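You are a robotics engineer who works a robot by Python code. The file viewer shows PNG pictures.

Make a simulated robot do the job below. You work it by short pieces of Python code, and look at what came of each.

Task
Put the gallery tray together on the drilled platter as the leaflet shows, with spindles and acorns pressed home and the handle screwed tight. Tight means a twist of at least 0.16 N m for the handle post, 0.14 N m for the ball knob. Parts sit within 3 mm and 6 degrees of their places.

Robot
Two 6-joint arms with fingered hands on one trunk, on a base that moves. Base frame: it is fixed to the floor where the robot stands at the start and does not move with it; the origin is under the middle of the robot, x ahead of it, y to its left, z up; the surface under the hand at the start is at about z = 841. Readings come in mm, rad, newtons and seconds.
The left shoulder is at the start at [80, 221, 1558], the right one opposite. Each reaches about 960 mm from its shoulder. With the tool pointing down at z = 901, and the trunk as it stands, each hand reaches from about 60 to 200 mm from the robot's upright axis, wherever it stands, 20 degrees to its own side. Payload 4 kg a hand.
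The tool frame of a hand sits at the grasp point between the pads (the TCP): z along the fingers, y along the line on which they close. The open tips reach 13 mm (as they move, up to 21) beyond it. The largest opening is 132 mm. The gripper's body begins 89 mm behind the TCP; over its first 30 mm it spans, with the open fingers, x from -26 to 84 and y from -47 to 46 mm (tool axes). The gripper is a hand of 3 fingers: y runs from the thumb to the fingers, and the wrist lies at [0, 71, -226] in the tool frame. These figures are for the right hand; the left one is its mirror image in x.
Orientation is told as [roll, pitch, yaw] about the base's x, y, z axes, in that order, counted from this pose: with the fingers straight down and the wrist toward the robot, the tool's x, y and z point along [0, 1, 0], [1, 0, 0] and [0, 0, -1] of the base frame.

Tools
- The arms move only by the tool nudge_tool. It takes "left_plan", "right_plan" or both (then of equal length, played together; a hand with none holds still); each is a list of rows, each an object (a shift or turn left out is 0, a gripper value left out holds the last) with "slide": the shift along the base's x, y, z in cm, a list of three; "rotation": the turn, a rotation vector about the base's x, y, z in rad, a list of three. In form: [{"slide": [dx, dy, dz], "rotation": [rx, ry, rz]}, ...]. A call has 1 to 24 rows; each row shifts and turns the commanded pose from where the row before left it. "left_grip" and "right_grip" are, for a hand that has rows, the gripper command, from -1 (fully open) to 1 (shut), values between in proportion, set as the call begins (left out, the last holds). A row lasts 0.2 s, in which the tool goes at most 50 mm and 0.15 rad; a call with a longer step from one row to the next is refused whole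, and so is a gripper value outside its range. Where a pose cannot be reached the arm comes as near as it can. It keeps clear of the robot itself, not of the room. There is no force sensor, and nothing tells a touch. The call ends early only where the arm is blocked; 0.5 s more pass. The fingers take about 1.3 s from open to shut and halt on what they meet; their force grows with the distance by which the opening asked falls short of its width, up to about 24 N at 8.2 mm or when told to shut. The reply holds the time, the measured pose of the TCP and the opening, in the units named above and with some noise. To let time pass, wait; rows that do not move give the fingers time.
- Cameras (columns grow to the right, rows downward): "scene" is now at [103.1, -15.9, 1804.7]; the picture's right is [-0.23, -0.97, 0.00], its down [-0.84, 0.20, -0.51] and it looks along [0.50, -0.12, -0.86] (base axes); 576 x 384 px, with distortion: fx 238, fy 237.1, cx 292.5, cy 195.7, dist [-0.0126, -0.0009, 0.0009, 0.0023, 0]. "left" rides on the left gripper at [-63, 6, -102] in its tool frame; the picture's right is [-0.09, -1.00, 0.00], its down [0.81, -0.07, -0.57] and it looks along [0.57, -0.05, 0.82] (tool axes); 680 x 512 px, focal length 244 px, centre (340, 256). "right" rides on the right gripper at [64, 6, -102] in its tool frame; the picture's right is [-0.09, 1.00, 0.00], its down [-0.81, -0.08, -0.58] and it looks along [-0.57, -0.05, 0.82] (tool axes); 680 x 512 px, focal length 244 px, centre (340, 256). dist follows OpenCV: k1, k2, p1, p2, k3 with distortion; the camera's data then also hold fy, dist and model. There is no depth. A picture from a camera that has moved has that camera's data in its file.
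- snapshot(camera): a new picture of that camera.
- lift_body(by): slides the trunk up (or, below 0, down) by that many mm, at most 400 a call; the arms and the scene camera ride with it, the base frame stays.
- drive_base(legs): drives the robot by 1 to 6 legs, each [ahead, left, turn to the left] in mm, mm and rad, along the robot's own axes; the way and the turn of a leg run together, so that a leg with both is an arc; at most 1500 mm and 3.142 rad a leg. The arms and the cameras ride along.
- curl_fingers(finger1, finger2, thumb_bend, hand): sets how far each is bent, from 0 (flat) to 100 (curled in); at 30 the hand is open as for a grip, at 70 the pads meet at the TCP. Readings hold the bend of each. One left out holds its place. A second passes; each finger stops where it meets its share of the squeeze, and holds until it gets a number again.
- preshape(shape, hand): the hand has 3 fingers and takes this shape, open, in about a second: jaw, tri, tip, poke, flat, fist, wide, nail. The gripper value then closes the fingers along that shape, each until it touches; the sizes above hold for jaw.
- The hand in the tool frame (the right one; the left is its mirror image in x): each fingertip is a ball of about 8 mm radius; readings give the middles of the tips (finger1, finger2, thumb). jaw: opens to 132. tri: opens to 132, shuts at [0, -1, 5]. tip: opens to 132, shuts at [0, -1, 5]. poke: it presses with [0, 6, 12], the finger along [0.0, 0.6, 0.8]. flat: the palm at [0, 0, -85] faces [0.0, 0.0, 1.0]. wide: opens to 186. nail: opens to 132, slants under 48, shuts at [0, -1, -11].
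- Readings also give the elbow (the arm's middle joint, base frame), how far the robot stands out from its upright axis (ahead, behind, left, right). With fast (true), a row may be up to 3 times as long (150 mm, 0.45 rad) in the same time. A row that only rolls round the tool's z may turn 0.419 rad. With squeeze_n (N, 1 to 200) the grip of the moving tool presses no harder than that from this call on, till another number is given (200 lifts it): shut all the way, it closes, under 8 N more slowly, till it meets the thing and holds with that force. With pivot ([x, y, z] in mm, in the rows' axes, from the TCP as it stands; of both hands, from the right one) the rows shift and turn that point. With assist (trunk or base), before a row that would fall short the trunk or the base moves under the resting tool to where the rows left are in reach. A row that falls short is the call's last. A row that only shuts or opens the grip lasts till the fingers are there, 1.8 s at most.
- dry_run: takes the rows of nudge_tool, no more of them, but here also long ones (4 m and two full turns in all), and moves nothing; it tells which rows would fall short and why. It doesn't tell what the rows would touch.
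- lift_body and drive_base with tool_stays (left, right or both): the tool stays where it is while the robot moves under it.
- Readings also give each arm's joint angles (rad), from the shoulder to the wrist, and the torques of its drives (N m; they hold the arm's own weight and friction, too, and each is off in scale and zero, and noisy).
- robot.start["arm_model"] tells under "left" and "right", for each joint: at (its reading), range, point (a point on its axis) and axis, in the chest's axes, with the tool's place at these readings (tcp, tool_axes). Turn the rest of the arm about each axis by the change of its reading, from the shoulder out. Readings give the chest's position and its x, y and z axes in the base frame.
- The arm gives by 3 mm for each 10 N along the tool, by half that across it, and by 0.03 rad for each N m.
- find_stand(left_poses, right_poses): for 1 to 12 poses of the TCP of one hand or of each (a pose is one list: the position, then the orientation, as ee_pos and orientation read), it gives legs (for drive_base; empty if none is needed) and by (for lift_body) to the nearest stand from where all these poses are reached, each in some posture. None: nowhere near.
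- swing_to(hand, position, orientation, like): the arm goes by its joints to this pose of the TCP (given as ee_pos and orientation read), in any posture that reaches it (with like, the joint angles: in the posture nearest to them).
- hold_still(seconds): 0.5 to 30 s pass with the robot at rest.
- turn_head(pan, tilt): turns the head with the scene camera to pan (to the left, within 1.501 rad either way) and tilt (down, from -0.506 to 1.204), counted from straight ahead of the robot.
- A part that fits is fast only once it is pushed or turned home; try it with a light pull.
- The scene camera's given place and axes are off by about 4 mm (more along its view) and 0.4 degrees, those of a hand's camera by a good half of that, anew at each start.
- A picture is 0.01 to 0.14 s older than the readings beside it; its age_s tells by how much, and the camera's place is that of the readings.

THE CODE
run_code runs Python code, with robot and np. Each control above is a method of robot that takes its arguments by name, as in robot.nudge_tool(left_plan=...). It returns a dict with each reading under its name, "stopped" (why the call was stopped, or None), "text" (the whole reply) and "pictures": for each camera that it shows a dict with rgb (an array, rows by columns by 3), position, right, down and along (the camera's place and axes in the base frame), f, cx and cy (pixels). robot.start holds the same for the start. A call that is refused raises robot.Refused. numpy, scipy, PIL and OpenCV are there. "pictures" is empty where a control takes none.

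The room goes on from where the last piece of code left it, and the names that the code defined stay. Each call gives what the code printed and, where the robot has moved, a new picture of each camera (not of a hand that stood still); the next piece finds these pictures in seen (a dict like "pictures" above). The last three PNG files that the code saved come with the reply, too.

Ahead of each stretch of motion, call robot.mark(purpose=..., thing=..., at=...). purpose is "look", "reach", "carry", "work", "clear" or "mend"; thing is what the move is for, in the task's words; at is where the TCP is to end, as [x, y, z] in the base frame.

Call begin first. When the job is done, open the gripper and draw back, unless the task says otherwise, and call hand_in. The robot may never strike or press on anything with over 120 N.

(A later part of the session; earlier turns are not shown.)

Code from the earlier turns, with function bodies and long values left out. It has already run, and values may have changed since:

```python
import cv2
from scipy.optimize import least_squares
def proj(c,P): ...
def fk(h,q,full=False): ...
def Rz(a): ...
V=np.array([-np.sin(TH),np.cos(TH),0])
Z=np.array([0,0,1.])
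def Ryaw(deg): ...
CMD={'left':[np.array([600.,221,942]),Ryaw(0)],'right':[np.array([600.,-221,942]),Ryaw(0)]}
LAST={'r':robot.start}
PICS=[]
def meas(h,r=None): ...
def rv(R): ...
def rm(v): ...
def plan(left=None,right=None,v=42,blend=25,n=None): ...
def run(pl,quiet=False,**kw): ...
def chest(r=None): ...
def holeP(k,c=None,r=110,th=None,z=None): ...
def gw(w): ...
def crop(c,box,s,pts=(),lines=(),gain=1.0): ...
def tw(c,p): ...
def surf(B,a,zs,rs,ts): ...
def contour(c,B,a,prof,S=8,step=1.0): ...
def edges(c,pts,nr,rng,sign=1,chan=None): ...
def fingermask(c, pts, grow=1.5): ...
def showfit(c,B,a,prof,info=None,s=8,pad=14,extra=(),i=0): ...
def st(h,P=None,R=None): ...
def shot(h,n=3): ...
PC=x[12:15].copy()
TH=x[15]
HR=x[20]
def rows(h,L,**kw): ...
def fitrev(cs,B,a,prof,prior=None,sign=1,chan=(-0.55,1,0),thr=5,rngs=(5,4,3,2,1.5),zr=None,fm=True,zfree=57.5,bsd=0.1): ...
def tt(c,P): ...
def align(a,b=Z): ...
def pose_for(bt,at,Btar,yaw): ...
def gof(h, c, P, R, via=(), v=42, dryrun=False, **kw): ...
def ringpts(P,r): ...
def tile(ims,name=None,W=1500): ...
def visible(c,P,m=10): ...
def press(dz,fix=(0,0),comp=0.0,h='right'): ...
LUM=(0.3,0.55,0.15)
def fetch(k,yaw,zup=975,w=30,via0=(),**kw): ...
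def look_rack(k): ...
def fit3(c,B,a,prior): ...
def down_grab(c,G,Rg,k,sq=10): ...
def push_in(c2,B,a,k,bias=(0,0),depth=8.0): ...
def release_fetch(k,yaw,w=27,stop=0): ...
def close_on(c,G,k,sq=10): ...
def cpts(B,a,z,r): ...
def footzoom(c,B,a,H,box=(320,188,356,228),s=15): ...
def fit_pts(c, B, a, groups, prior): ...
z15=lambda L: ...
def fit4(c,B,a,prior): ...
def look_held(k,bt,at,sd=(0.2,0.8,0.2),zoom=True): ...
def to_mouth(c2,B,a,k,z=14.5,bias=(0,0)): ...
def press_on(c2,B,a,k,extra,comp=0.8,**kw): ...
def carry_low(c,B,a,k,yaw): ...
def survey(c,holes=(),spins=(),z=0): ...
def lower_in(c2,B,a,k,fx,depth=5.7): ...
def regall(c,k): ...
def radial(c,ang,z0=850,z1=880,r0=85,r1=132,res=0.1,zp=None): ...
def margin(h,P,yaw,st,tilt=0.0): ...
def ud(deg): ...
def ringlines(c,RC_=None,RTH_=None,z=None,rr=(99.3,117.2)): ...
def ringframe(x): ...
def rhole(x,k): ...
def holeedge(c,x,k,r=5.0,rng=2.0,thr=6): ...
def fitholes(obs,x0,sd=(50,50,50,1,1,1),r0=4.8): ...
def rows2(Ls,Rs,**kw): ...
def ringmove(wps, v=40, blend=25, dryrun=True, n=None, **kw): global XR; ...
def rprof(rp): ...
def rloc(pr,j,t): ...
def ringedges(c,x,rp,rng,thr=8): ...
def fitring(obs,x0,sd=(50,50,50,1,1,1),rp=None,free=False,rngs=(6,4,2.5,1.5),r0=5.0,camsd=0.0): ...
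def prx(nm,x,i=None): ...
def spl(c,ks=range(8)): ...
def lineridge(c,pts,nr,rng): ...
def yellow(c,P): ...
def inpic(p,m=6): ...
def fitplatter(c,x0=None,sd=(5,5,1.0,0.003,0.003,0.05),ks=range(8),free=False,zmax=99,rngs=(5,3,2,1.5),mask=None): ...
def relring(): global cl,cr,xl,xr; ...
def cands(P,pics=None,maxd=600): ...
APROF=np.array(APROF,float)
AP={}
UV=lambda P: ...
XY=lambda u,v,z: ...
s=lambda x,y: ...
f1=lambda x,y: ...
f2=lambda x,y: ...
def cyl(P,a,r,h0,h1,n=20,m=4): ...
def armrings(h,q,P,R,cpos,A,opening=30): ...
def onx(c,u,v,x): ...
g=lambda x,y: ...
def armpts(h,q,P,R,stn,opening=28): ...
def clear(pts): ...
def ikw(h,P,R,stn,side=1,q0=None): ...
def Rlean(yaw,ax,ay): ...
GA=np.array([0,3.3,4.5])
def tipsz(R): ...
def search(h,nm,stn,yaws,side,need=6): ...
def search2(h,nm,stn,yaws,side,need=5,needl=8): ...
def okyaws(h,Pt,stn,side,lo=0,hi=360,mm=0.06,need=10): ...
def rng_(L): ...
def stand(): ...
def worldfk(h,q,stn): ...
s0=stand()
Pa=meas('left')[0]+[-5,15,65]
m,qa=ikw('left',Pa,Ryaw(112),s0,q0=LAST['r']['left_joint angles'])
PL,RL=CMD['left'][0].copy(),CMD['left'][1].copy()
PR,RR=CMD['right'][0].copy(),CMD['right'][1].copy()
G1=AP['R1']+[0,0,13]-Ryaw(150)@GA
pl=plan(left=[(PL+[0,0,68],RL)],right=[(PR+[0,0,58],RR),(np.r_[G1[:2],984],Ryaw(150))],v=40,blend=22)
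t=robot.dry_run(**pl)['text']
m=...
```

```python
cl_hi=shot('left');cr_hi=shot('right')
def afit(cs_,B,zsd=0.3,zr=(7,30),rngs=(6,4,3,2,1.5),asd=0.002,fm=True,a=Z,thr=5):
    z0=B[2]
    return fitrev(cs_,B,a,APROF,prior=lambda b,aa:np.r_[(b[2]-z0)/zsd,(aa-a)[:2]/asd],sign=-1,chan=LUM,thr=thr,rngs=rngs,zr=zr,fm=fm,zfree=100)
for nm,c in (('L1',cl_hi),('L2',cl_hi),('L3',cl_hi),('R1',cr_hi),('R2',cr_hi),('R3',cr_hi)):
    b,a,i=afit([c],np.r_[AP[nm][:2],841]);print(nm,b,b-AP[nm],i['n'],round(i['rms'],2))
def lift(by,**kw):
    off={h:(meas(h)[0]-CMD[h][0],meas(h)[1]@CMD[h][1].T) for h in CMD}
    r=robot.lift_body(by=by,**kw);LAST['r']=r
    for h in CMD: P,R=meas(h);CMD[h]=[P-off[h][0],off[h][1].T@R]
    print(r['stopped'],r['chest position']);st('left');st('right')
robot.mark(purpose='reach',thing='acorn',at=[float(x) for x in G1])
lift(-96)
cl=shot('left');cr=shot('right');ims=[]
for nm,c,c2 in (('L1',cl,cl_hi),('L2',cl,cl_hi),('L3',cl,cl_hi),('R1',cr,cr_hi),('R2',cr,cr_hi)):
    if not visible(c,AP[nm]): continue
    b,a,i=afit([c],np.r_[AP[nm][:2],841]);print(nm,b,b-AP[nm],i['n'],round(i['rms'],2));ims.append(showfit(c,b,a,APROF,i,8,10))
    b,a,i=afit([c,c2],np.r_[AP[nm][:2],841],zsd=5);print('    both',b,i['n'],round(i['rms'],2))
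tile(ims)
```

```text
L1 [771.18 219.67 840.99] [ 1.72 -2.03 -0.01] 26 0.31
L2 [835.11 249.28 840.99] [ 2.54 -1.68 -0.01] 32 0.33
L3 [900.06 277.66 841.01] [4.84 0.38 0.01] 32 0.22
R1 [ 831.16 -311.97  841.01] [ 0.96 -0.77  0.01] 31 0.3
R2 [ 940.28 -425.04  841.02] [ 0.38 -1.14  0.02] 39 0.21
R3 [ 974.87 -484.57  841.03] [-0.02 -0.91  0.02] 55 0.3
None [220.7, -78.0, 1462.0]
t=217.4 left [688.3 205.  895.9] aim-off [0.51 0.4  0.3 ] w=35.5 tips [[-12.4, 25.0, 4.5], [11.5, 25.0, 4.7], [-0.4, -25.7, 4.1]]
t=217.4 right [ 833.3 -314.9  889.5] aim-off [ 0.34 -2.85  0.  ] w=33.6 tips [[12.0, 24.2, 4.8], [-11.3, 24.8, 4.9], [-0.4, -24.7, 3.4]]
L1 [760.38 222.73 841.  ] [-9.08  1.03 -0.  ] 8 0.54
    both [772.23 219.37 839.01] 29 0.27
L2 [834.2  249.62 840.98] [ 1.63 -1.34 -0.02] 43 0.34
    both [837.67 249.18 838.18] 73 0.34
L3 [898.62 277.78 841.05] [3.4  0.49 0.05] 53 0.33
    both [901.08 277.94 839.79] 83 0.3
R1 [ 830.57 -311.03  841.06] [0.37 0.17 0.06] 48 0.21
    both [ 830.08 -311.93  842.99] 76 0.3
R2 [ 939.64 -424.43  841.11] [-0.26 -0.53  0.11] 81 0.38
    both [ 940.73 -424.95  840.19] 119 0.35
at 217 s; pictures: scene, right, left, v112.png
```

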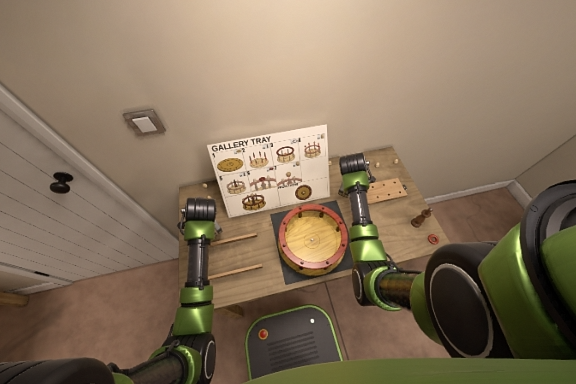

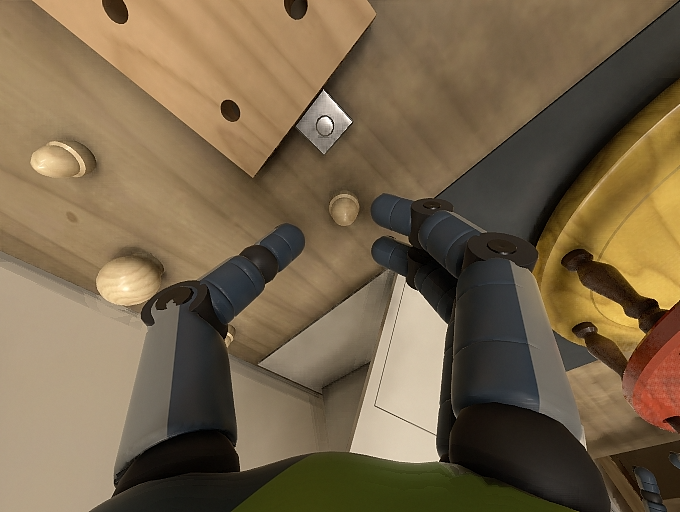

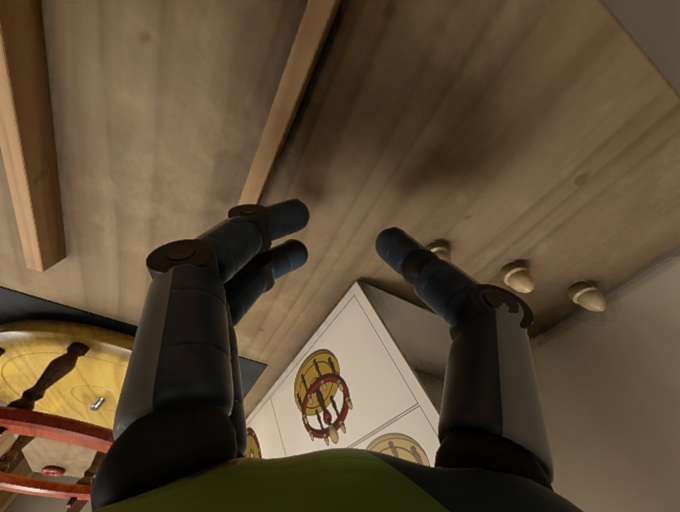

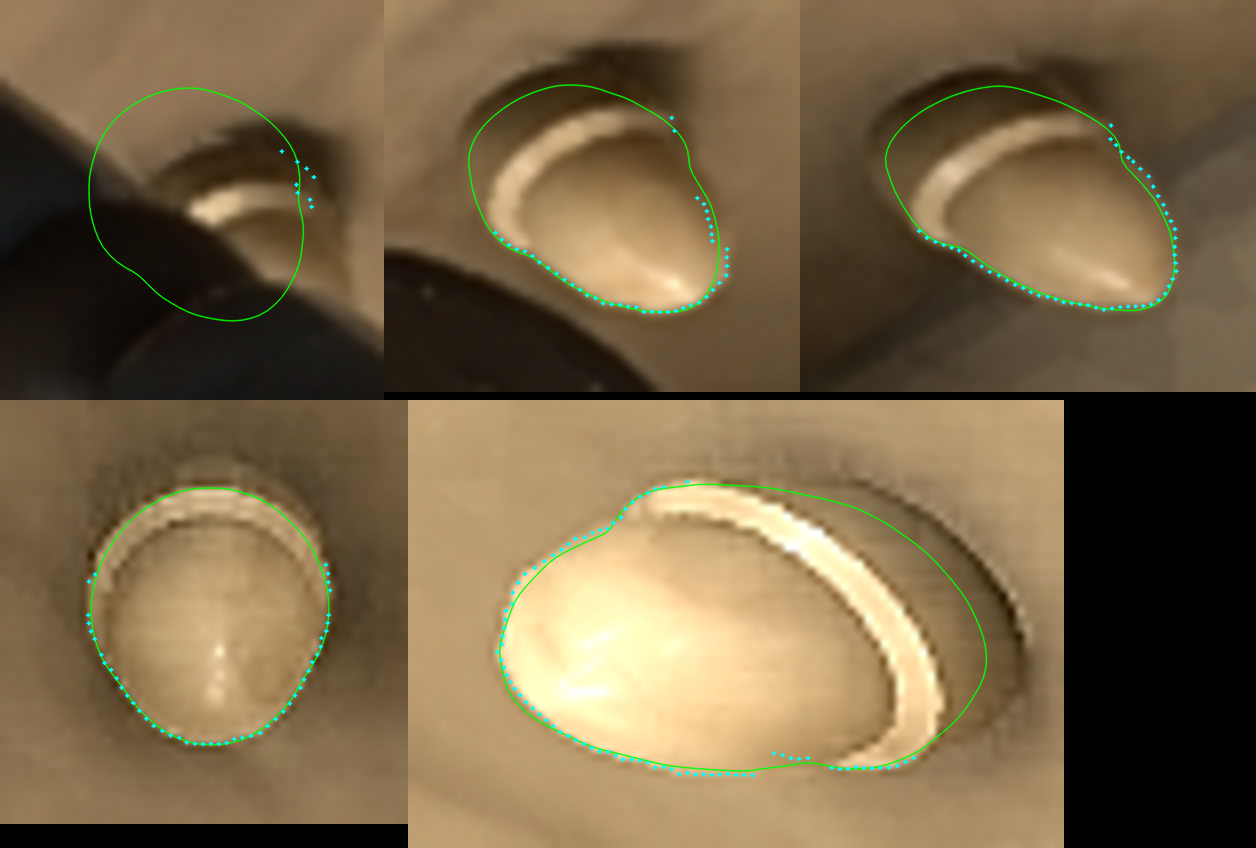

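```python
def aprof(p):
    r0,r1,h1,h2,rn,rm_,H,e=p
    pts=[(0,r0),(h1*0.5,r0+(r1-r0)*0.75),(h1,r1),(h2,rn),(h2+2.5,rm_)]
    z0=h2+2.5
    for t in (0.2,0.4,0.6,0.75,0.88,0.96): pts.append((z0+(H-z0)*t,rm_*(1-t**e)**0.6))
    pts.append((H,0.3));return np.array(pts)
views=[(cr,'R2'),(PICS[17],'R3'),(PICS[128],'R1'),(PICS[125],'R1'),(PICS[117],'R1'),(PICS[128],'R5'),(PICS[96],'R4'),(PICS[123],'R4'),(PICS[1],'R3'),(cr,'R1')]
p=np.array([8.3,9.4,8.5,10,7.7,7.7,25.2,2.0]);Bs=[afit([c],np.r_[AP[n][:2],841])[0] for c,n in views]
for b,(c,n) in zip(Bs,views):
    d=b-c['position'];b+=d/d[2]*1.2;b[2]=841
def circ_edges(c,B,z,r,rng,sign,near=True):
    az=np.arctan2(*(c['position']-B)[1::-1]);t=az+np.linspace(-1.1,1.1,25);u=np.c_[np.cos(t),np.sin(t),0*t];pts=proj(c,B+[0,0,z]+r*u)
    tg=np.gradient(pts,axis=0);nr=np.c_[tg[:,1],-tg[:,0]];nr/=np.linalg.norm(nr,axis=1)[:,None]
    nr*=np.sign(((proj(c,B+[0,0,z]+(r+1)*u)-pts)*nr).sum(1))[:,None]
    s,g=edges(c,pts,nr,rng,sign,LUM);ok=g>6;return u[ok],(pts+s[:,None]*nr)[ok],nr[ok]
for it,rng in enumerate((3,2.5,2,1.5,1.5)):
    pr=aprof(p);D=[]
    for (c,n),B in zip(views,Bs):
        pts,nr,zs,rs,ts=contour(c,B,Z,pr);s,g=edges(c,pts,nr,rng,-1,LUM);ok=(g>6)&(zs>p[2]-0.3)
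        s2,g2=edges(c,pts,nr,rng,1,LUM);ok2=(g2>6)&(zs<0.6)
        j=np.interp(zs,pr[:,0],np.arange(len(pr)))
        D.append((c,np.r_[j[ok],j[ok2]],np.r_[ts[ok],ts[ok2]],np.vstack([(pts+s[:,None]*nr)[ok],(pts+(s2-0.4)[:,None]*nr)[ok2]]),np.vstack([nr[ok],nr[ok2]]),circ_edges(c,B,p[2],p[1],rng,-1),circ_edges(c,B,p[3],p[4],rng,1)))
    def f(y):
        pr=aprof(y[:8]);e=[]
        for i,(c,j,ts,E,nr,c1,c2) in enumerate(D):
            B=np.r_[y[8+2*i:10+2*i],841];k=np.arange(len(pr))
            e.append(((proj(c,surf(B,Z,np.interp(j,k,pr[:,0]),np.interp(j,k,pr[:,1]),ts))-E)*nr).sum(1))
            for (u,E,nr),z,r in ((c1,y[2],y[1]),(c2,y[3],y[4])):
                if len(u): e.append(((proj(c,B+[0,0,z]+r*u)-E)*nr).sum(1))
        e=np.concatenate(e)/0.7;return np.sign(e)*np.sqrt(np.log1p(2*e*e)/2)
    so=least_squares(f,np.r_[p,np.array(Bs)[:,:2].ravel()]);p=so.x[:8];Bs=[np.r_[b,841] for b in so.x[8:].reshape(-1,2)]
print(p,np.sqrt(np.mean(so.fun**2)));print(aprof(p))
ims=[]
for (c,n),B in zip(views,Bs):
    print(n,B-AP[n]);im=showfit(c,B,Z,aprof(p),None,9,5,extra=[proj(c,ringpts(B+[0,0,p[2]],p[1])),proj(c,ringpts(B+[0,0,p[3]],p[4]))]);ims.append(cv2.resize(im,None,fx=330/im.shape[0],fy=330/im.shape[0]))
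tile(ims)
```

```text
[ 8.34  9.4   8.6  10.23  7.94  8.05 24.63  1.83] 0.2859235372338371
[[ 0.    8.34]
 [ 4.3   9.13]
 [ 8.6   9.4 ]
 [10.23  7.94]
 [12.73  8.05]
 [15.11  7.79]
 [17.49  7.1 ]
 [19.87  5.96]
 [21.65  4.7 ]
 [23.2   3.14]
 [24.15  1.66]
 [24.63  0.3 ]]
R2 [-1.74  0.17  0.  ]
R3 [-1.13  0.35 -0.01]
R1 [-0.86  0.39  0.  ]
R1 [-2.15 -0.21  0.  ]
R1 [-2.66 -0.12  0.  ]
R5 [-2.54 -0.04 -0.15]
R4 [-0.8  -0.22 -0.1 ]
R4 [-1.36 -0.56 -0.1 ]
R3 [ 0.73 -0.38 -0.01]
R1 [-0.27 -0.86  0.  ]
at 217 s; pictures: v113.png
```

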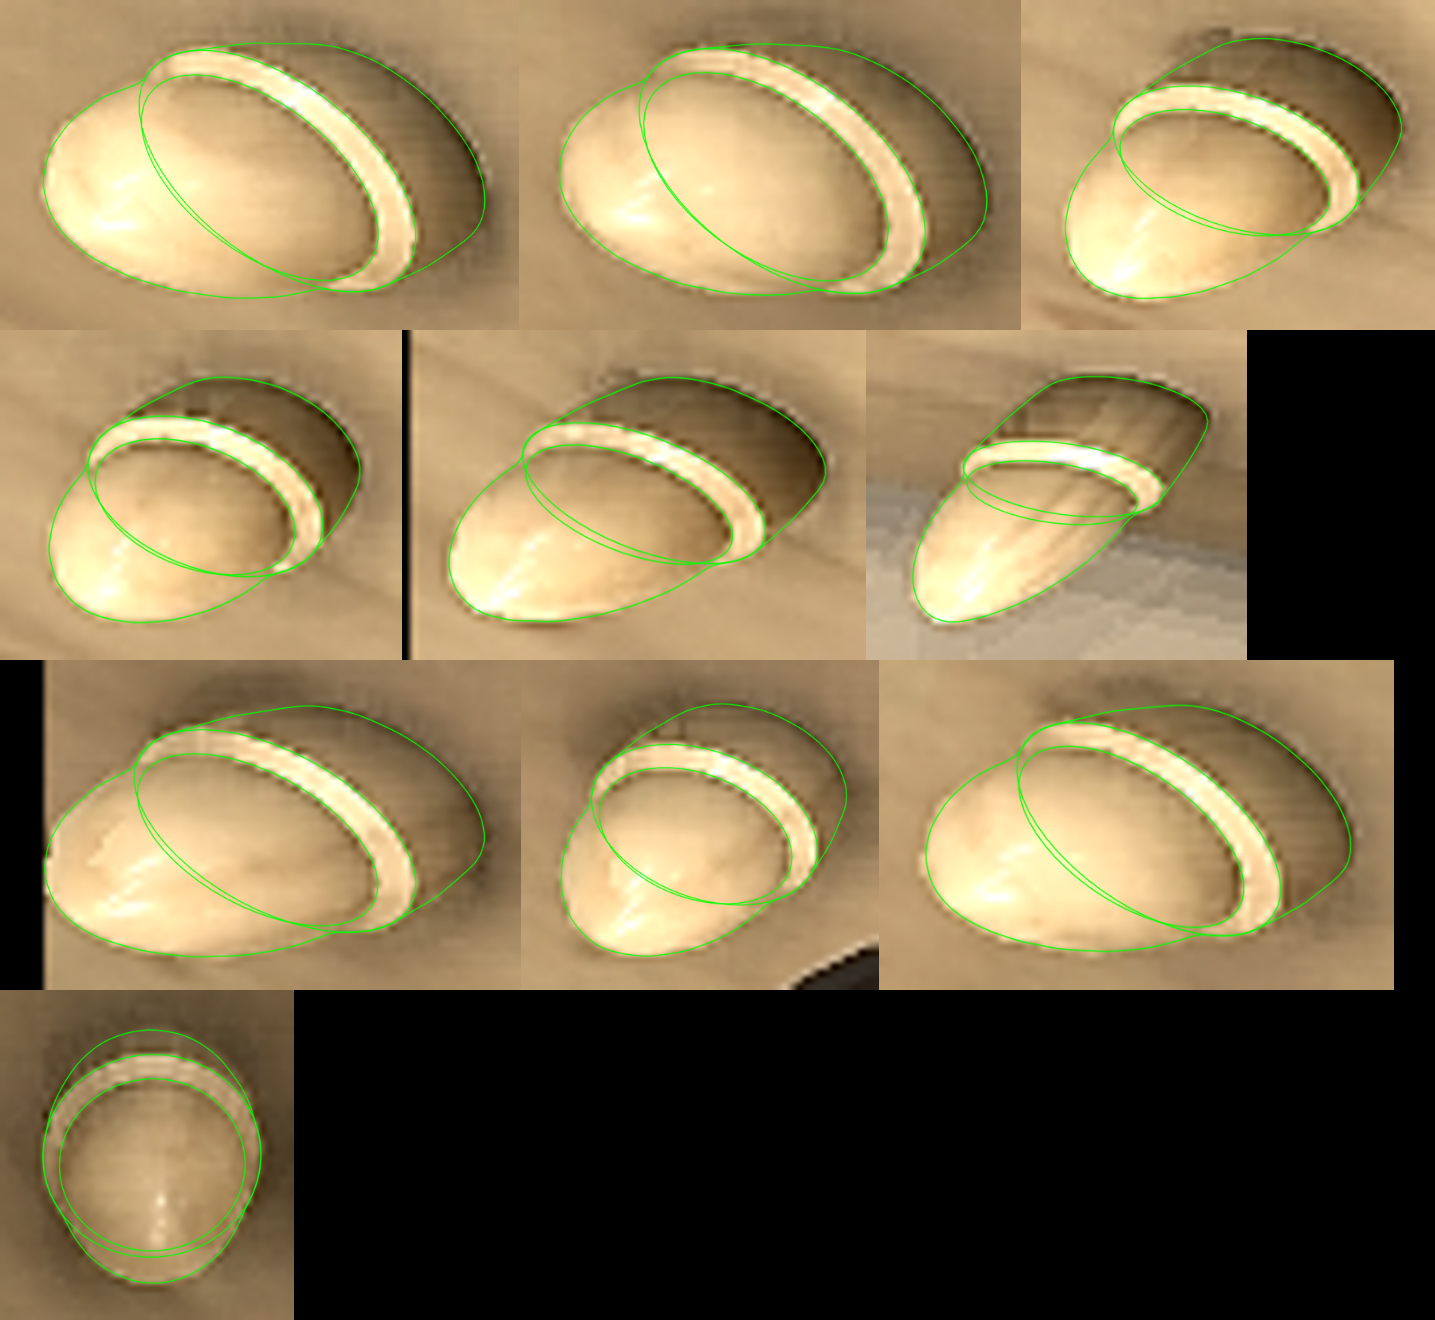

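```python
APAR=p.copy();APROF=aprof(APAR);GA=np.array([0,3.6,4.5])
def axframe(a):
    return align(Z,a)
def afit2(c,B,a=Z,prior=None,rngs=(5,3,2,1.5,1.5),zsd=0.2,asd=0.003,fm=True,thr=5):
    B=np.array(B,float);a=np.array(a,float);B0=B.copy();a0=a.copy()
    if prior is None: prior=lambda b,aa:np.r_[(b[2]-B0[2])/zsd,(aa-a0)[:2]/asd]
    for rng in rngs:
        Q=axframe(a);pts,nr,zs,rs,ts=contour(c,B,a,APROF);s,g=edges(c,pts,nr,rng,-1,LUM);ok=(g>thr)&(zs>APAR[2]-0.3)
        if fm: ok&=~fingermask(c,pts,-0.5)
        loc=[(surf(B,a,zs,rs,ts)[ok]-B)@Q];E=[(pts+s[:,None]*nr)[ok]];N=[nr[ok]]
        dloc=Q.T@(c['position']-B);az=np.arctan2(dloc[1],dloc[0]);t=az+np.linspace(-1.25,1.25,27);u=np.c_[np.cos(t),np.sin(t),0*t]
        for z,r,sg in ((APAR[2],APAR[1],-1),(APAR[3],APAR[4],1)):
            l=r*u+[0,0,z];pts=proj(c,B+l@Q.T);tg=np.gradient(pts,axis=0);nr=np.c_[tg[:,1],-tg[:,0]];nr/=np.linalg.norm(nr,axis=1)[:,None]
            nr*=np.sign(((proj(c,B+(l+u)@Q.T)-pts)*nr).sum(1))[:,None]
            s,g=edges(c,pts,nr,min(rng,3),sg,LUM);ok=g>thr
            if fm: ok&=~fingermask(c,pts,-0.5)
            loc.append(l[ok]);E.append((pts+s[:,None]*nr)[ok]);N.append(nr[ok])
        loc=np.vstack(loc);E=np.vstack(E);N=np.vstack(N)
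        def pose(x): R_=rm([x[3]/15,x[4]/15,0]);return B+x[:3],R_@a,R_@Q
        def f(x):
            b,aa,Q2=pose(x);e=(((proj(c,b+loc@Q2.T)-E)*N).sum(1)+x[5])/(0.6 if rng<=2 else 1.5)
            return np.r_[np.sign(e)*np.sqrt(np.log1p(2*e*e)/2),x[5]/0.1,prior(b,aa)]
        so=least_squares(f,np.zeros(6));B,a,_=pose(so.x)
    return B,a,dict(n=len(E),rms=float(np.sqrt(np.mean(so.fun[:len(E)]**2))*0.6),E=[E],sd=np.sqrt(np.diag(np.linalg.pinv(so.jac.T@so.jac))))
def ashow(c,B,a,i=None,s=8,pad=22):
    Q=axframe(a);return showfit(c,B,a,APROF,i,s,pad,extra=[proj(c,B+ringpts([0,0,APAR[2]],APAR[1])@Q.T)])
b,a,i=afit2(cr,AP['R1']);print(b,i['n'],i['rms']);AP['R1']=np.r_[b[:2],841]
R=Ryaw(150);G1=AP['R1']+[0,0,13]-R@GA
gof('right',cr,G1,R,via=[(G1+[0,0,14],R)],v=16,dryrun=True)
cr=shot('right');b,a,i=afit2(cr,AP['R1']);print(b,'in tool',tt(cr,b+[0,0,13]),i['n'],i['rms']);st('right')
tile([ashow(cr,b,a,i,10,40)])
```

```text
[ 829.94 -312.05  841.02] 98 0.14955328064677703
[ 830.82 -311.98  841.04] in tool [-0.05  3.65  4.79] 104 0.21242734948074873
t=218.5 right [ 833.2 -314.   858.9] aim-off [ 0.38 -2.99 -0.23] w=33.6 tips [[12.0, 24.2, 4.8], [-11.3, 24.8, 4.9], [-0.4, -24.7, 3.4]]
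at 218 s; pictures: scene, right, v114.png
```

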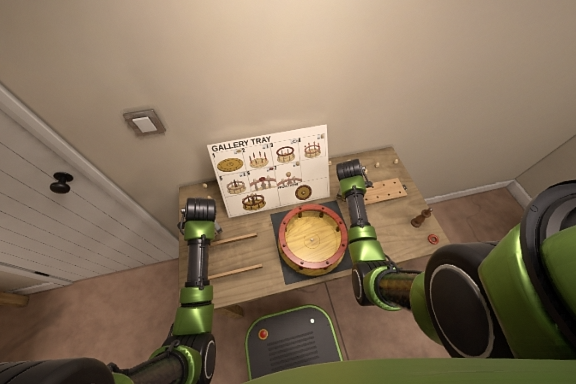

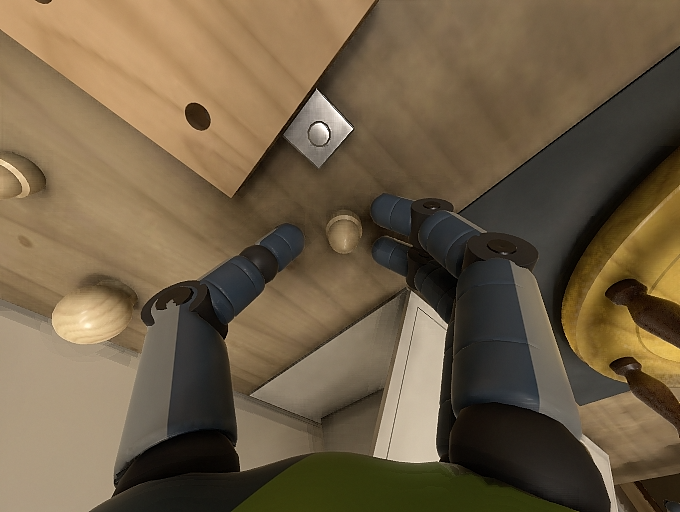

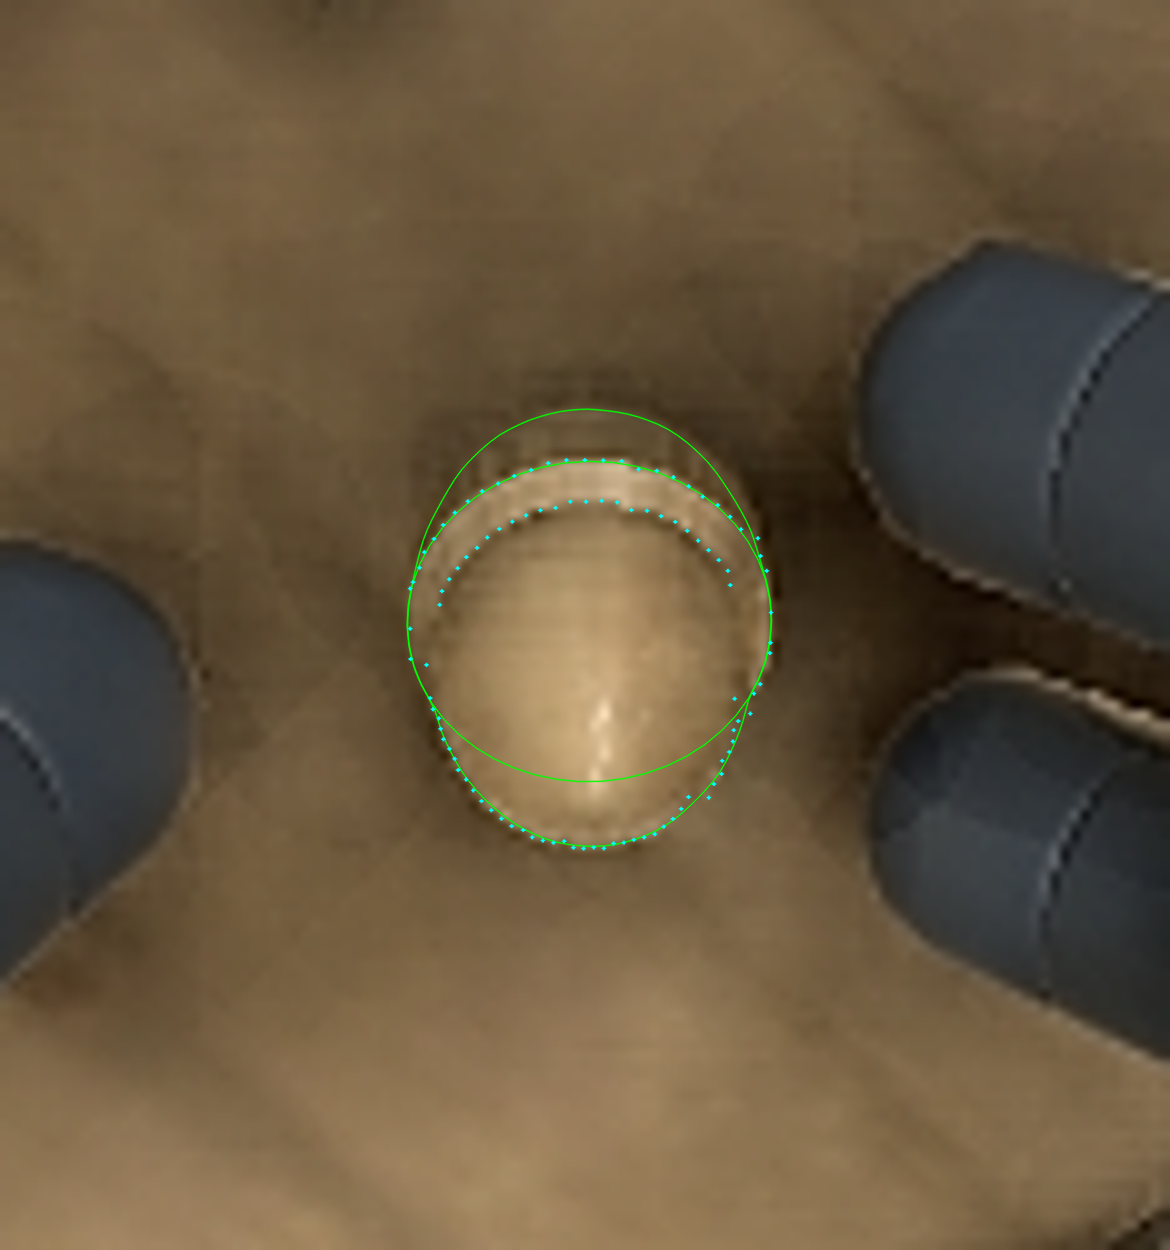

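```python
rows('right',[(0,0,0)],right_grip=1,squeeze_n=11);st('right')
cr=shot('right');b,a,i=afit2(cr,b,asd=0.2,zsd=0.4);print(b,'in tool',tt(cr,b+13*a),'axis',a,i['n'],i['rms'],i['sd'])
tile([ashow(cr,b,a,i,10,25)])
```

```text
t=220.5 right [ 832.9 -314.2  858.8] aim-off [ 0.08 -3.19 -0.33] w=9.2 tips [[12.4, 6.6, 3.5], [-11.5, 12.5, 4.0], [-0.2, -10.6, 2.6]]
[ 832.2  -311.05  841.01] in tool [-2.14  3.13  4.71] axis [-0.01  0.03  1.  ] 32 0.2632748998347761 [0.91 0.73 0.39 0.76 0.88 0.09]
at 221 s; pictures: scene, right, v115.png
```

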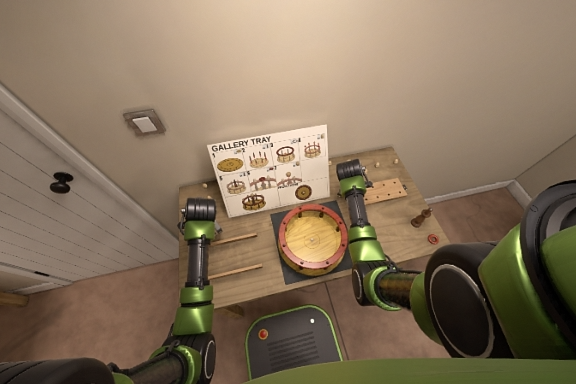

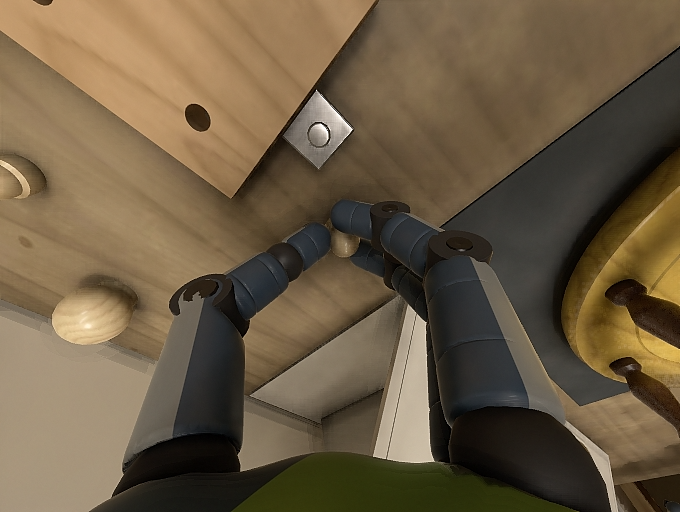

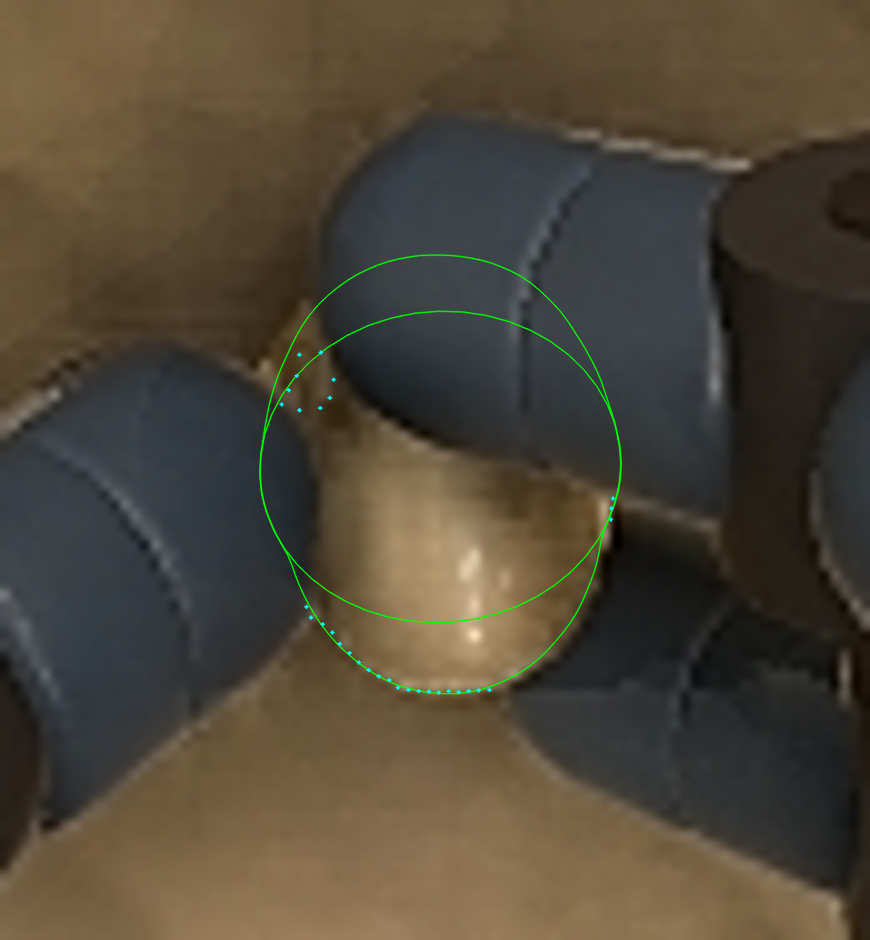

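```python
def circum(T):
    T=np.array(T)[:,:2];f=lambda x:np.linalg.norm(T-x[:2],axis=1)-x[2]-np.array([0,0,0.5]);return least_squares(f,[0,3,14]).x
b,a,i=afit2(cr,b,asd=0.01,zsd=0.2,rngs=(2,1.5,1.5));BT=tt(cr,b);AT_=cr['tR'].T@a;print(BT,AT_,circum(LAST['r']['right_fingertips']))
cgrip=cr
ZRING=PC[2]+66.3;ZTEN=PC[2]+73.7
def carry(h,c,bt,at,k,yaw,via=None,zup=None,hover=5,v=40):
    Tg=holeP(k,PC,HR,TH,ZTEN+hover);P,R=pose_for(bt,at,Tg,yaw);P0=c['tp'];R0=c['tR']
    zt=ZRING+25+14+18 if zup is None else zup      # acorn base 14 mm over finished acorns
    d=(P-P0)*[1,1,0];Rm=lambda t:rm(rv(R@R0.T)*t)@R0
    W=via if via is not None else [(np.r_[P0[:2],P0[2]+45],R0),(np.r_[(P0+0.2*d)[:2],zt],Rm(0.3))]
    W=list(W)+[(np.r_[P[:2],zt],R)]
    robot.mark(purpose='carry',thing='acorn',at=[float(x) for x in P-[0,0,hover+7.4]])
    gof(h,c,P,R,via=W,v=v,dryrun=True);st(h)
def trayfit(c,show=True):
    xp,ip=fitplatter(c,zmax=54)
    x0=np.r_[xp[:2],xp[2]+66.3,xp[3:]]
    xr_,ir=fitring([(c,[])],x0,sd=(2,2,1,0.002,0.002,1e-4),rngs=(4,2.5,1.5))
    prx('platter',xp-np.r_[PC,0,0,TH]);print('   n',ip['n'],'sd',ip['sd'][:3],'ring-platter',(xr_-x0)[:3])
    return xp,xr_,np.vstack([ip['E'],ir['E'][0]])
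carry('right',cr,BT,AT_,7,150)
cr=shot('right');b,a,i=afit2(cr,tw(cr,BT),cr['tR']@AT_,asd=0.01,zsd=0.2,rngs=(3,2,1.5));print('in hand',tt(cr,b),i['n'],i['rms'])
xp,xr_,E=trayfit(cr)
def tenon(xp,k,z=73.7): C0,R0=ringframe(xp);return C0+R0@(HR*ud(45*k)+[0,0,z])
print('acorn - tenon',b-tenon(xp,7))
tile([crop(cr,(230,0,680,400),1.8,pts=E),crop(cr,(300,180,390,280),7,lines=[proj(cr,ringpts(tenon(xp,7,66.3),5.1))],gain=1.3)])
```

```text
[-2.23  3.14 17.7 ] [ 0.  0. -1.] [-1.01  3.62 13.74]
t=222.7 right [ 729.  -204.5  953.9] aim-off [ 2.75 -1.95 -4.07] w=7.9 tips [[12.4, 6.2, 4.3], [-12.1, 11.9, 5.6], [0.5, -11.1, 2.8]]
in hand [-1.93  3.2  17.69] 33 0.4658325816442457
platter [-0.23 -0.32  0.03] tilt [0.9 1.2] turn -0.01
   n [60, 34, 132, 90] sd [0.19 0.22 0.34] ring-platter [ 0.27  0.86 -0.29]
acorn - tenon [1.27 1.53 1.42]
at 223 s; pictures: scene, right, v116.png
```

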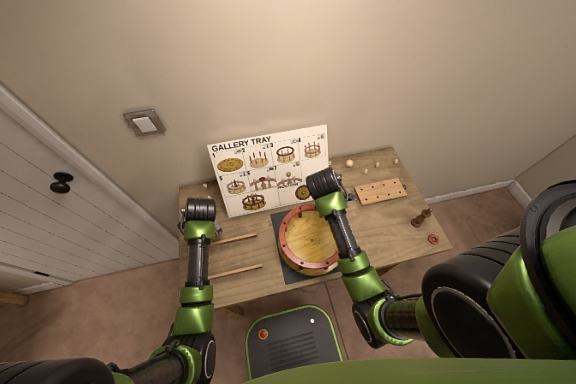

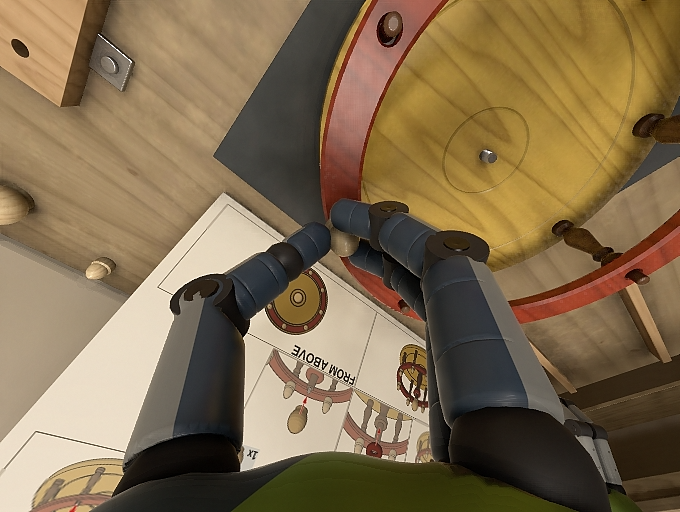

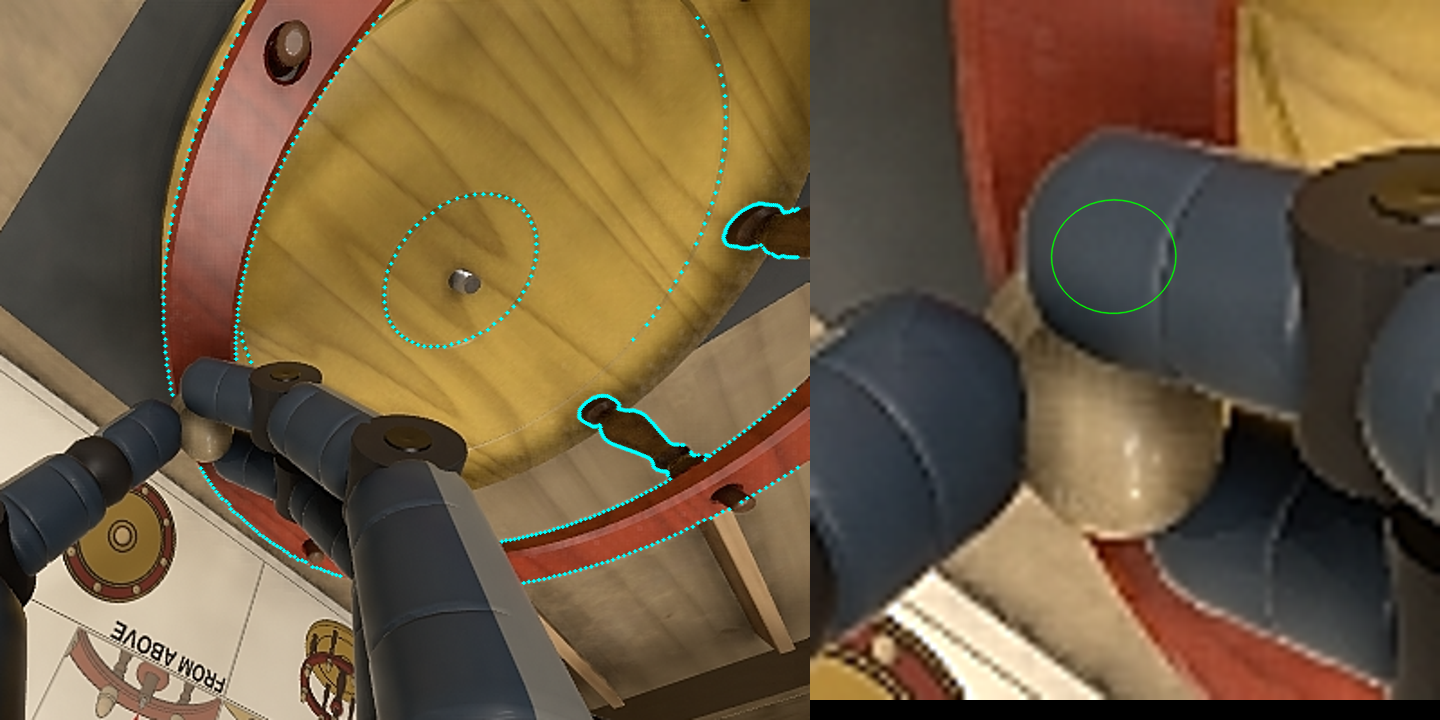

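```python
def alook(h,k,show=True,asd=0.01):
    global xp,bA,aA
    c=shot(h);bA,aA,i=afit2(c,tw(c,BT),c['tR']@AT_,asd=asd,zsd=0.2,rngs=(3,2,1.5),thr=4)
    xp,xr_,E=trayfit(c);d=bA-tenon(xp,k,66.3)
    tq=LAST['r'][h+'_joint torques']
    print('in hand',tt(c,bA),i['n'],round(i['rms'],2),'| base - seat',d,'| by grip',tw(c,BT)-tenon(xp,k,66.3),'| j2,j4',tq[1],tq[3])
    if show: tile([ashow(c,bA,aA,i,7,25)])
    return c,d
rows('right',[(-1.1,-1.35,0)]);st('right')
cr,d=alook('right',7)
```

```text
t=223.3 right [ 725.  -205.5  955.1] aim-off [-0.15 -1.6  -2.87] w=7.9 tips [[12.4, 6.2, 4.3], [-12.1, 11.9, 5.6], [0.5, -11.1, 2.8]]
platter [-0.94 -0.49  1.18] tilt [1.4 1.8] turn -0.07
   n [59, 44, 133, 96] sd [0.2  0.21 0.35] ring-platter [ 0.32  0.76 -0.14]
in hand [-1.88  3.27 17.69] 33 0.36 | base - seat [-0.83  0.76  9.37] | by grip [-0.54  1.    9.36] | j2,j4 9.86 5.68
at 223 s; pictures: scene, v117.png
```

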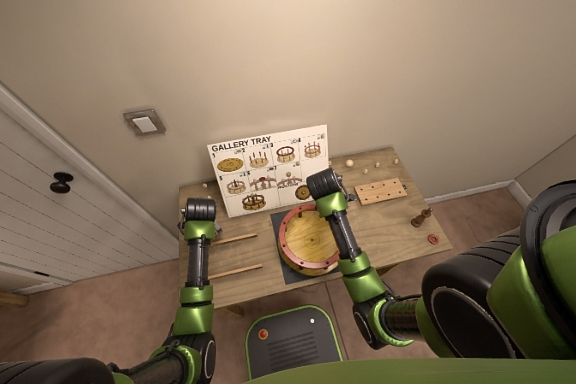

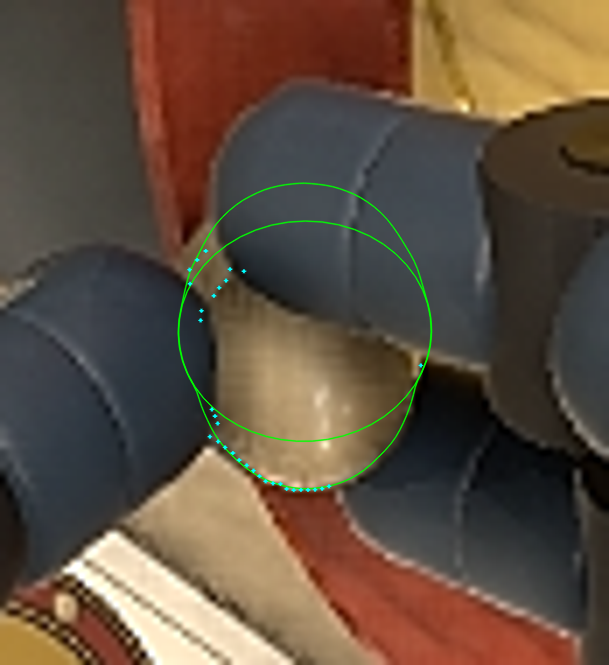

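```python
robot.mark(purpose='work',thing='acorn',at=[float(x) for x in cr['tp']-d])
rows('right',[(0.3,-0.5,-2),(0.1,-0.2,-2),(0,0,-2)]);st('right')
cr,d=alook('right',7)
```

```text
t=224.4 right [ 726.1 -206.7  949.2] aim-off [ 0.55 -2.1  -2.77] w=8.4 tips [[11.7, 4.9, 3.7], [-12.1, 11.9, 5.6], [0.5, -11.1, 2.8]]
platter [ 0.06 -0.06  0.52] tilt [1.3 1.3] turn -0.1
   n [58, 36, 135, 86] sd [0.2  0.22 0.34] ring-platter [ 0.42  0.48 -0.09]
in hand [-2.09  3.13 17.7 ] 32 0.32 | base - seat [-0.8  -0.19  3.59] | by grip [-0.73 -0.07  3.59] | j2,j4 9.05 6.11
at 224 s; pictures: scene, right, v118.png
```

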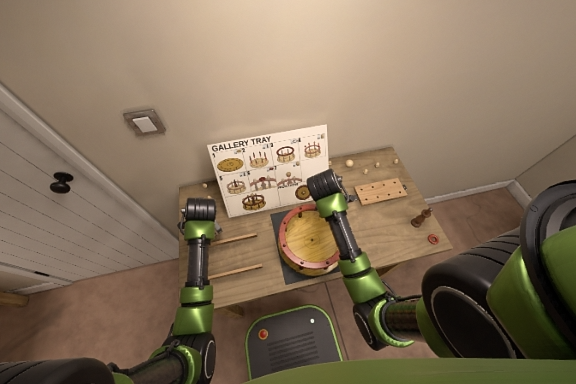

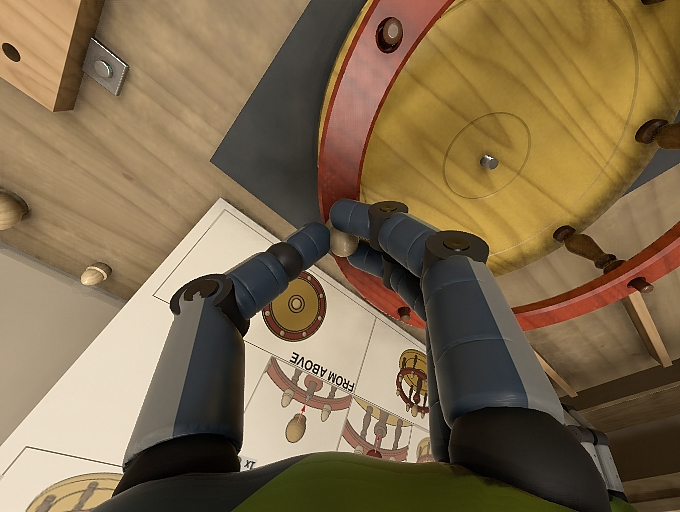

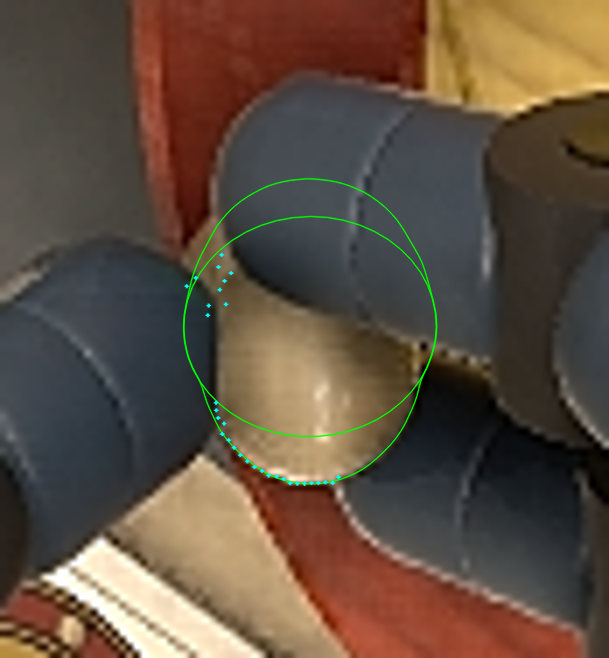

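```python
press(6,fix=(0.3,0),comp=0.6)
cr,d=alook('right',7)
```

```text
t=225.2 right [ 726.2 -205.7  946.4] aim-off [ 0.94 -0.99  0.43] w=8.5 tips [[11.7, 4.9, 3.7], [-11.2, 10.9, 4.6], [-0.5, -11.5, 2.4]]
platter [0.05 0.14 0.84] tilt [1.  1.4] turn -0.12
   n [59, 40, 144, 75] sd [0.2  0.21 0.33] ring-platter [0.52 0.29 0.03]
in hand [-2.23  2.89 17.7 ] 31 0.32 | base - seat [-0.49 -0.42  0.78] | by grip [-0.7  -0.3   0.78] | j2,j4 7.77 5.25
at 225 s; pictures: scene, v119.png
```

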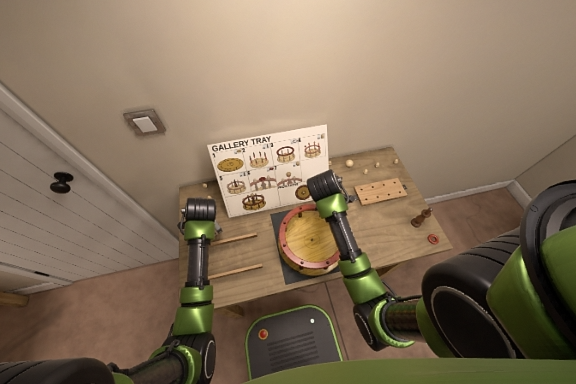

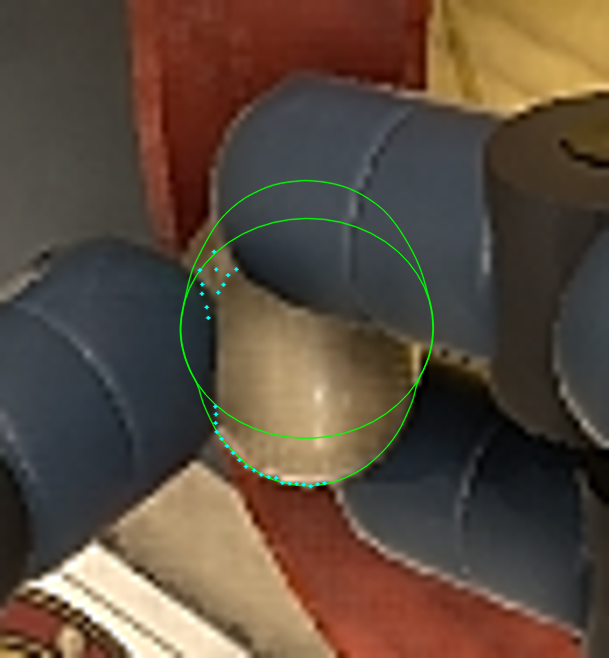

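```python
press(3.5,comp=0.8)
cr,d=alook('right',7)
```

```text
t=225.8 right [ 725.7 -205.8  945.4] aim-off [ 1.22 -0.94  2.93] w=9.0 tips [[11.7, 4.9, 3.7], [-12.3, 11.9, 3.6], [-0.5, -11.5, 2.4]]
platter [-0.53 -0.3   0.22] tilt [0.9 0.9] turn -0.14
   n [58, 38, 138, 70] sd [0.2  0.22 0.35] ring-platter [-0.07  0.58 -0.11]
in hand [-2.66  2.43 17.7 ] 32 0.23 | base - seat [-0.05  0.51 -0.2 ] | by grip [-0.87  0.48 -0.2 ] | j2,j4 4.48 3.03
at 226 s; pictures: scene, v120.png
```

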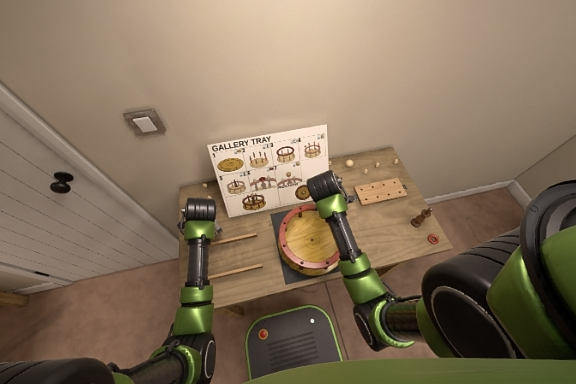

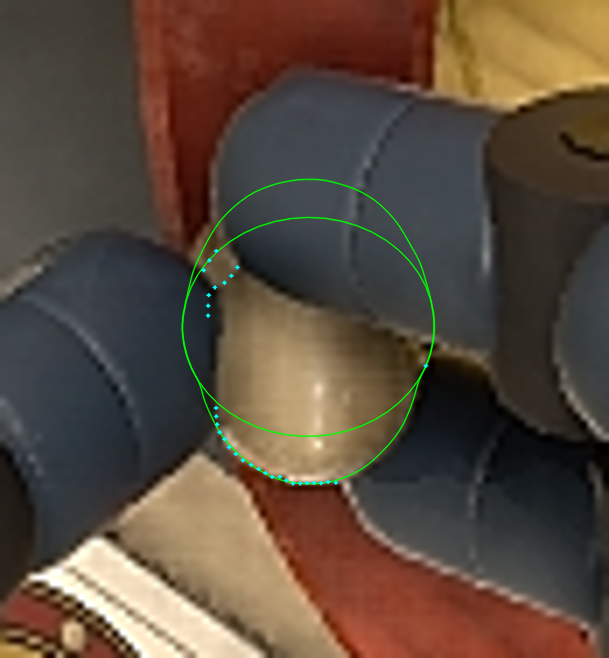

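```python
press(3,comp=0.7)
cr,d=alook('right',7)
```

```text
t=226.5 right [ 725.1 -205.5  944.7] aim-off [ 1.31 -0.51  5.23] w=9.1 tips [[11.7, 4.9, 3.7], [-12.3, 11.9, 3.6], [-0.5, -11.5, 2.4]]
platter [-0.44 -0.48  0.53] tilt [0.7 1.1] turn -0.16
   n [59, 37, 141, 69] sd [0.2  0.23 0.35] ring-platter [-0.19  0.69 -0.02]
in hand [-3.07  2.49 17.69] 34 0.29 | base - seat [ 0.09  0.94 -0.71] | by grip [-0.89  0.53 -0.72] | j2,j4 2.35 1.31
at 227 s; pictures: scene, v121.png
```

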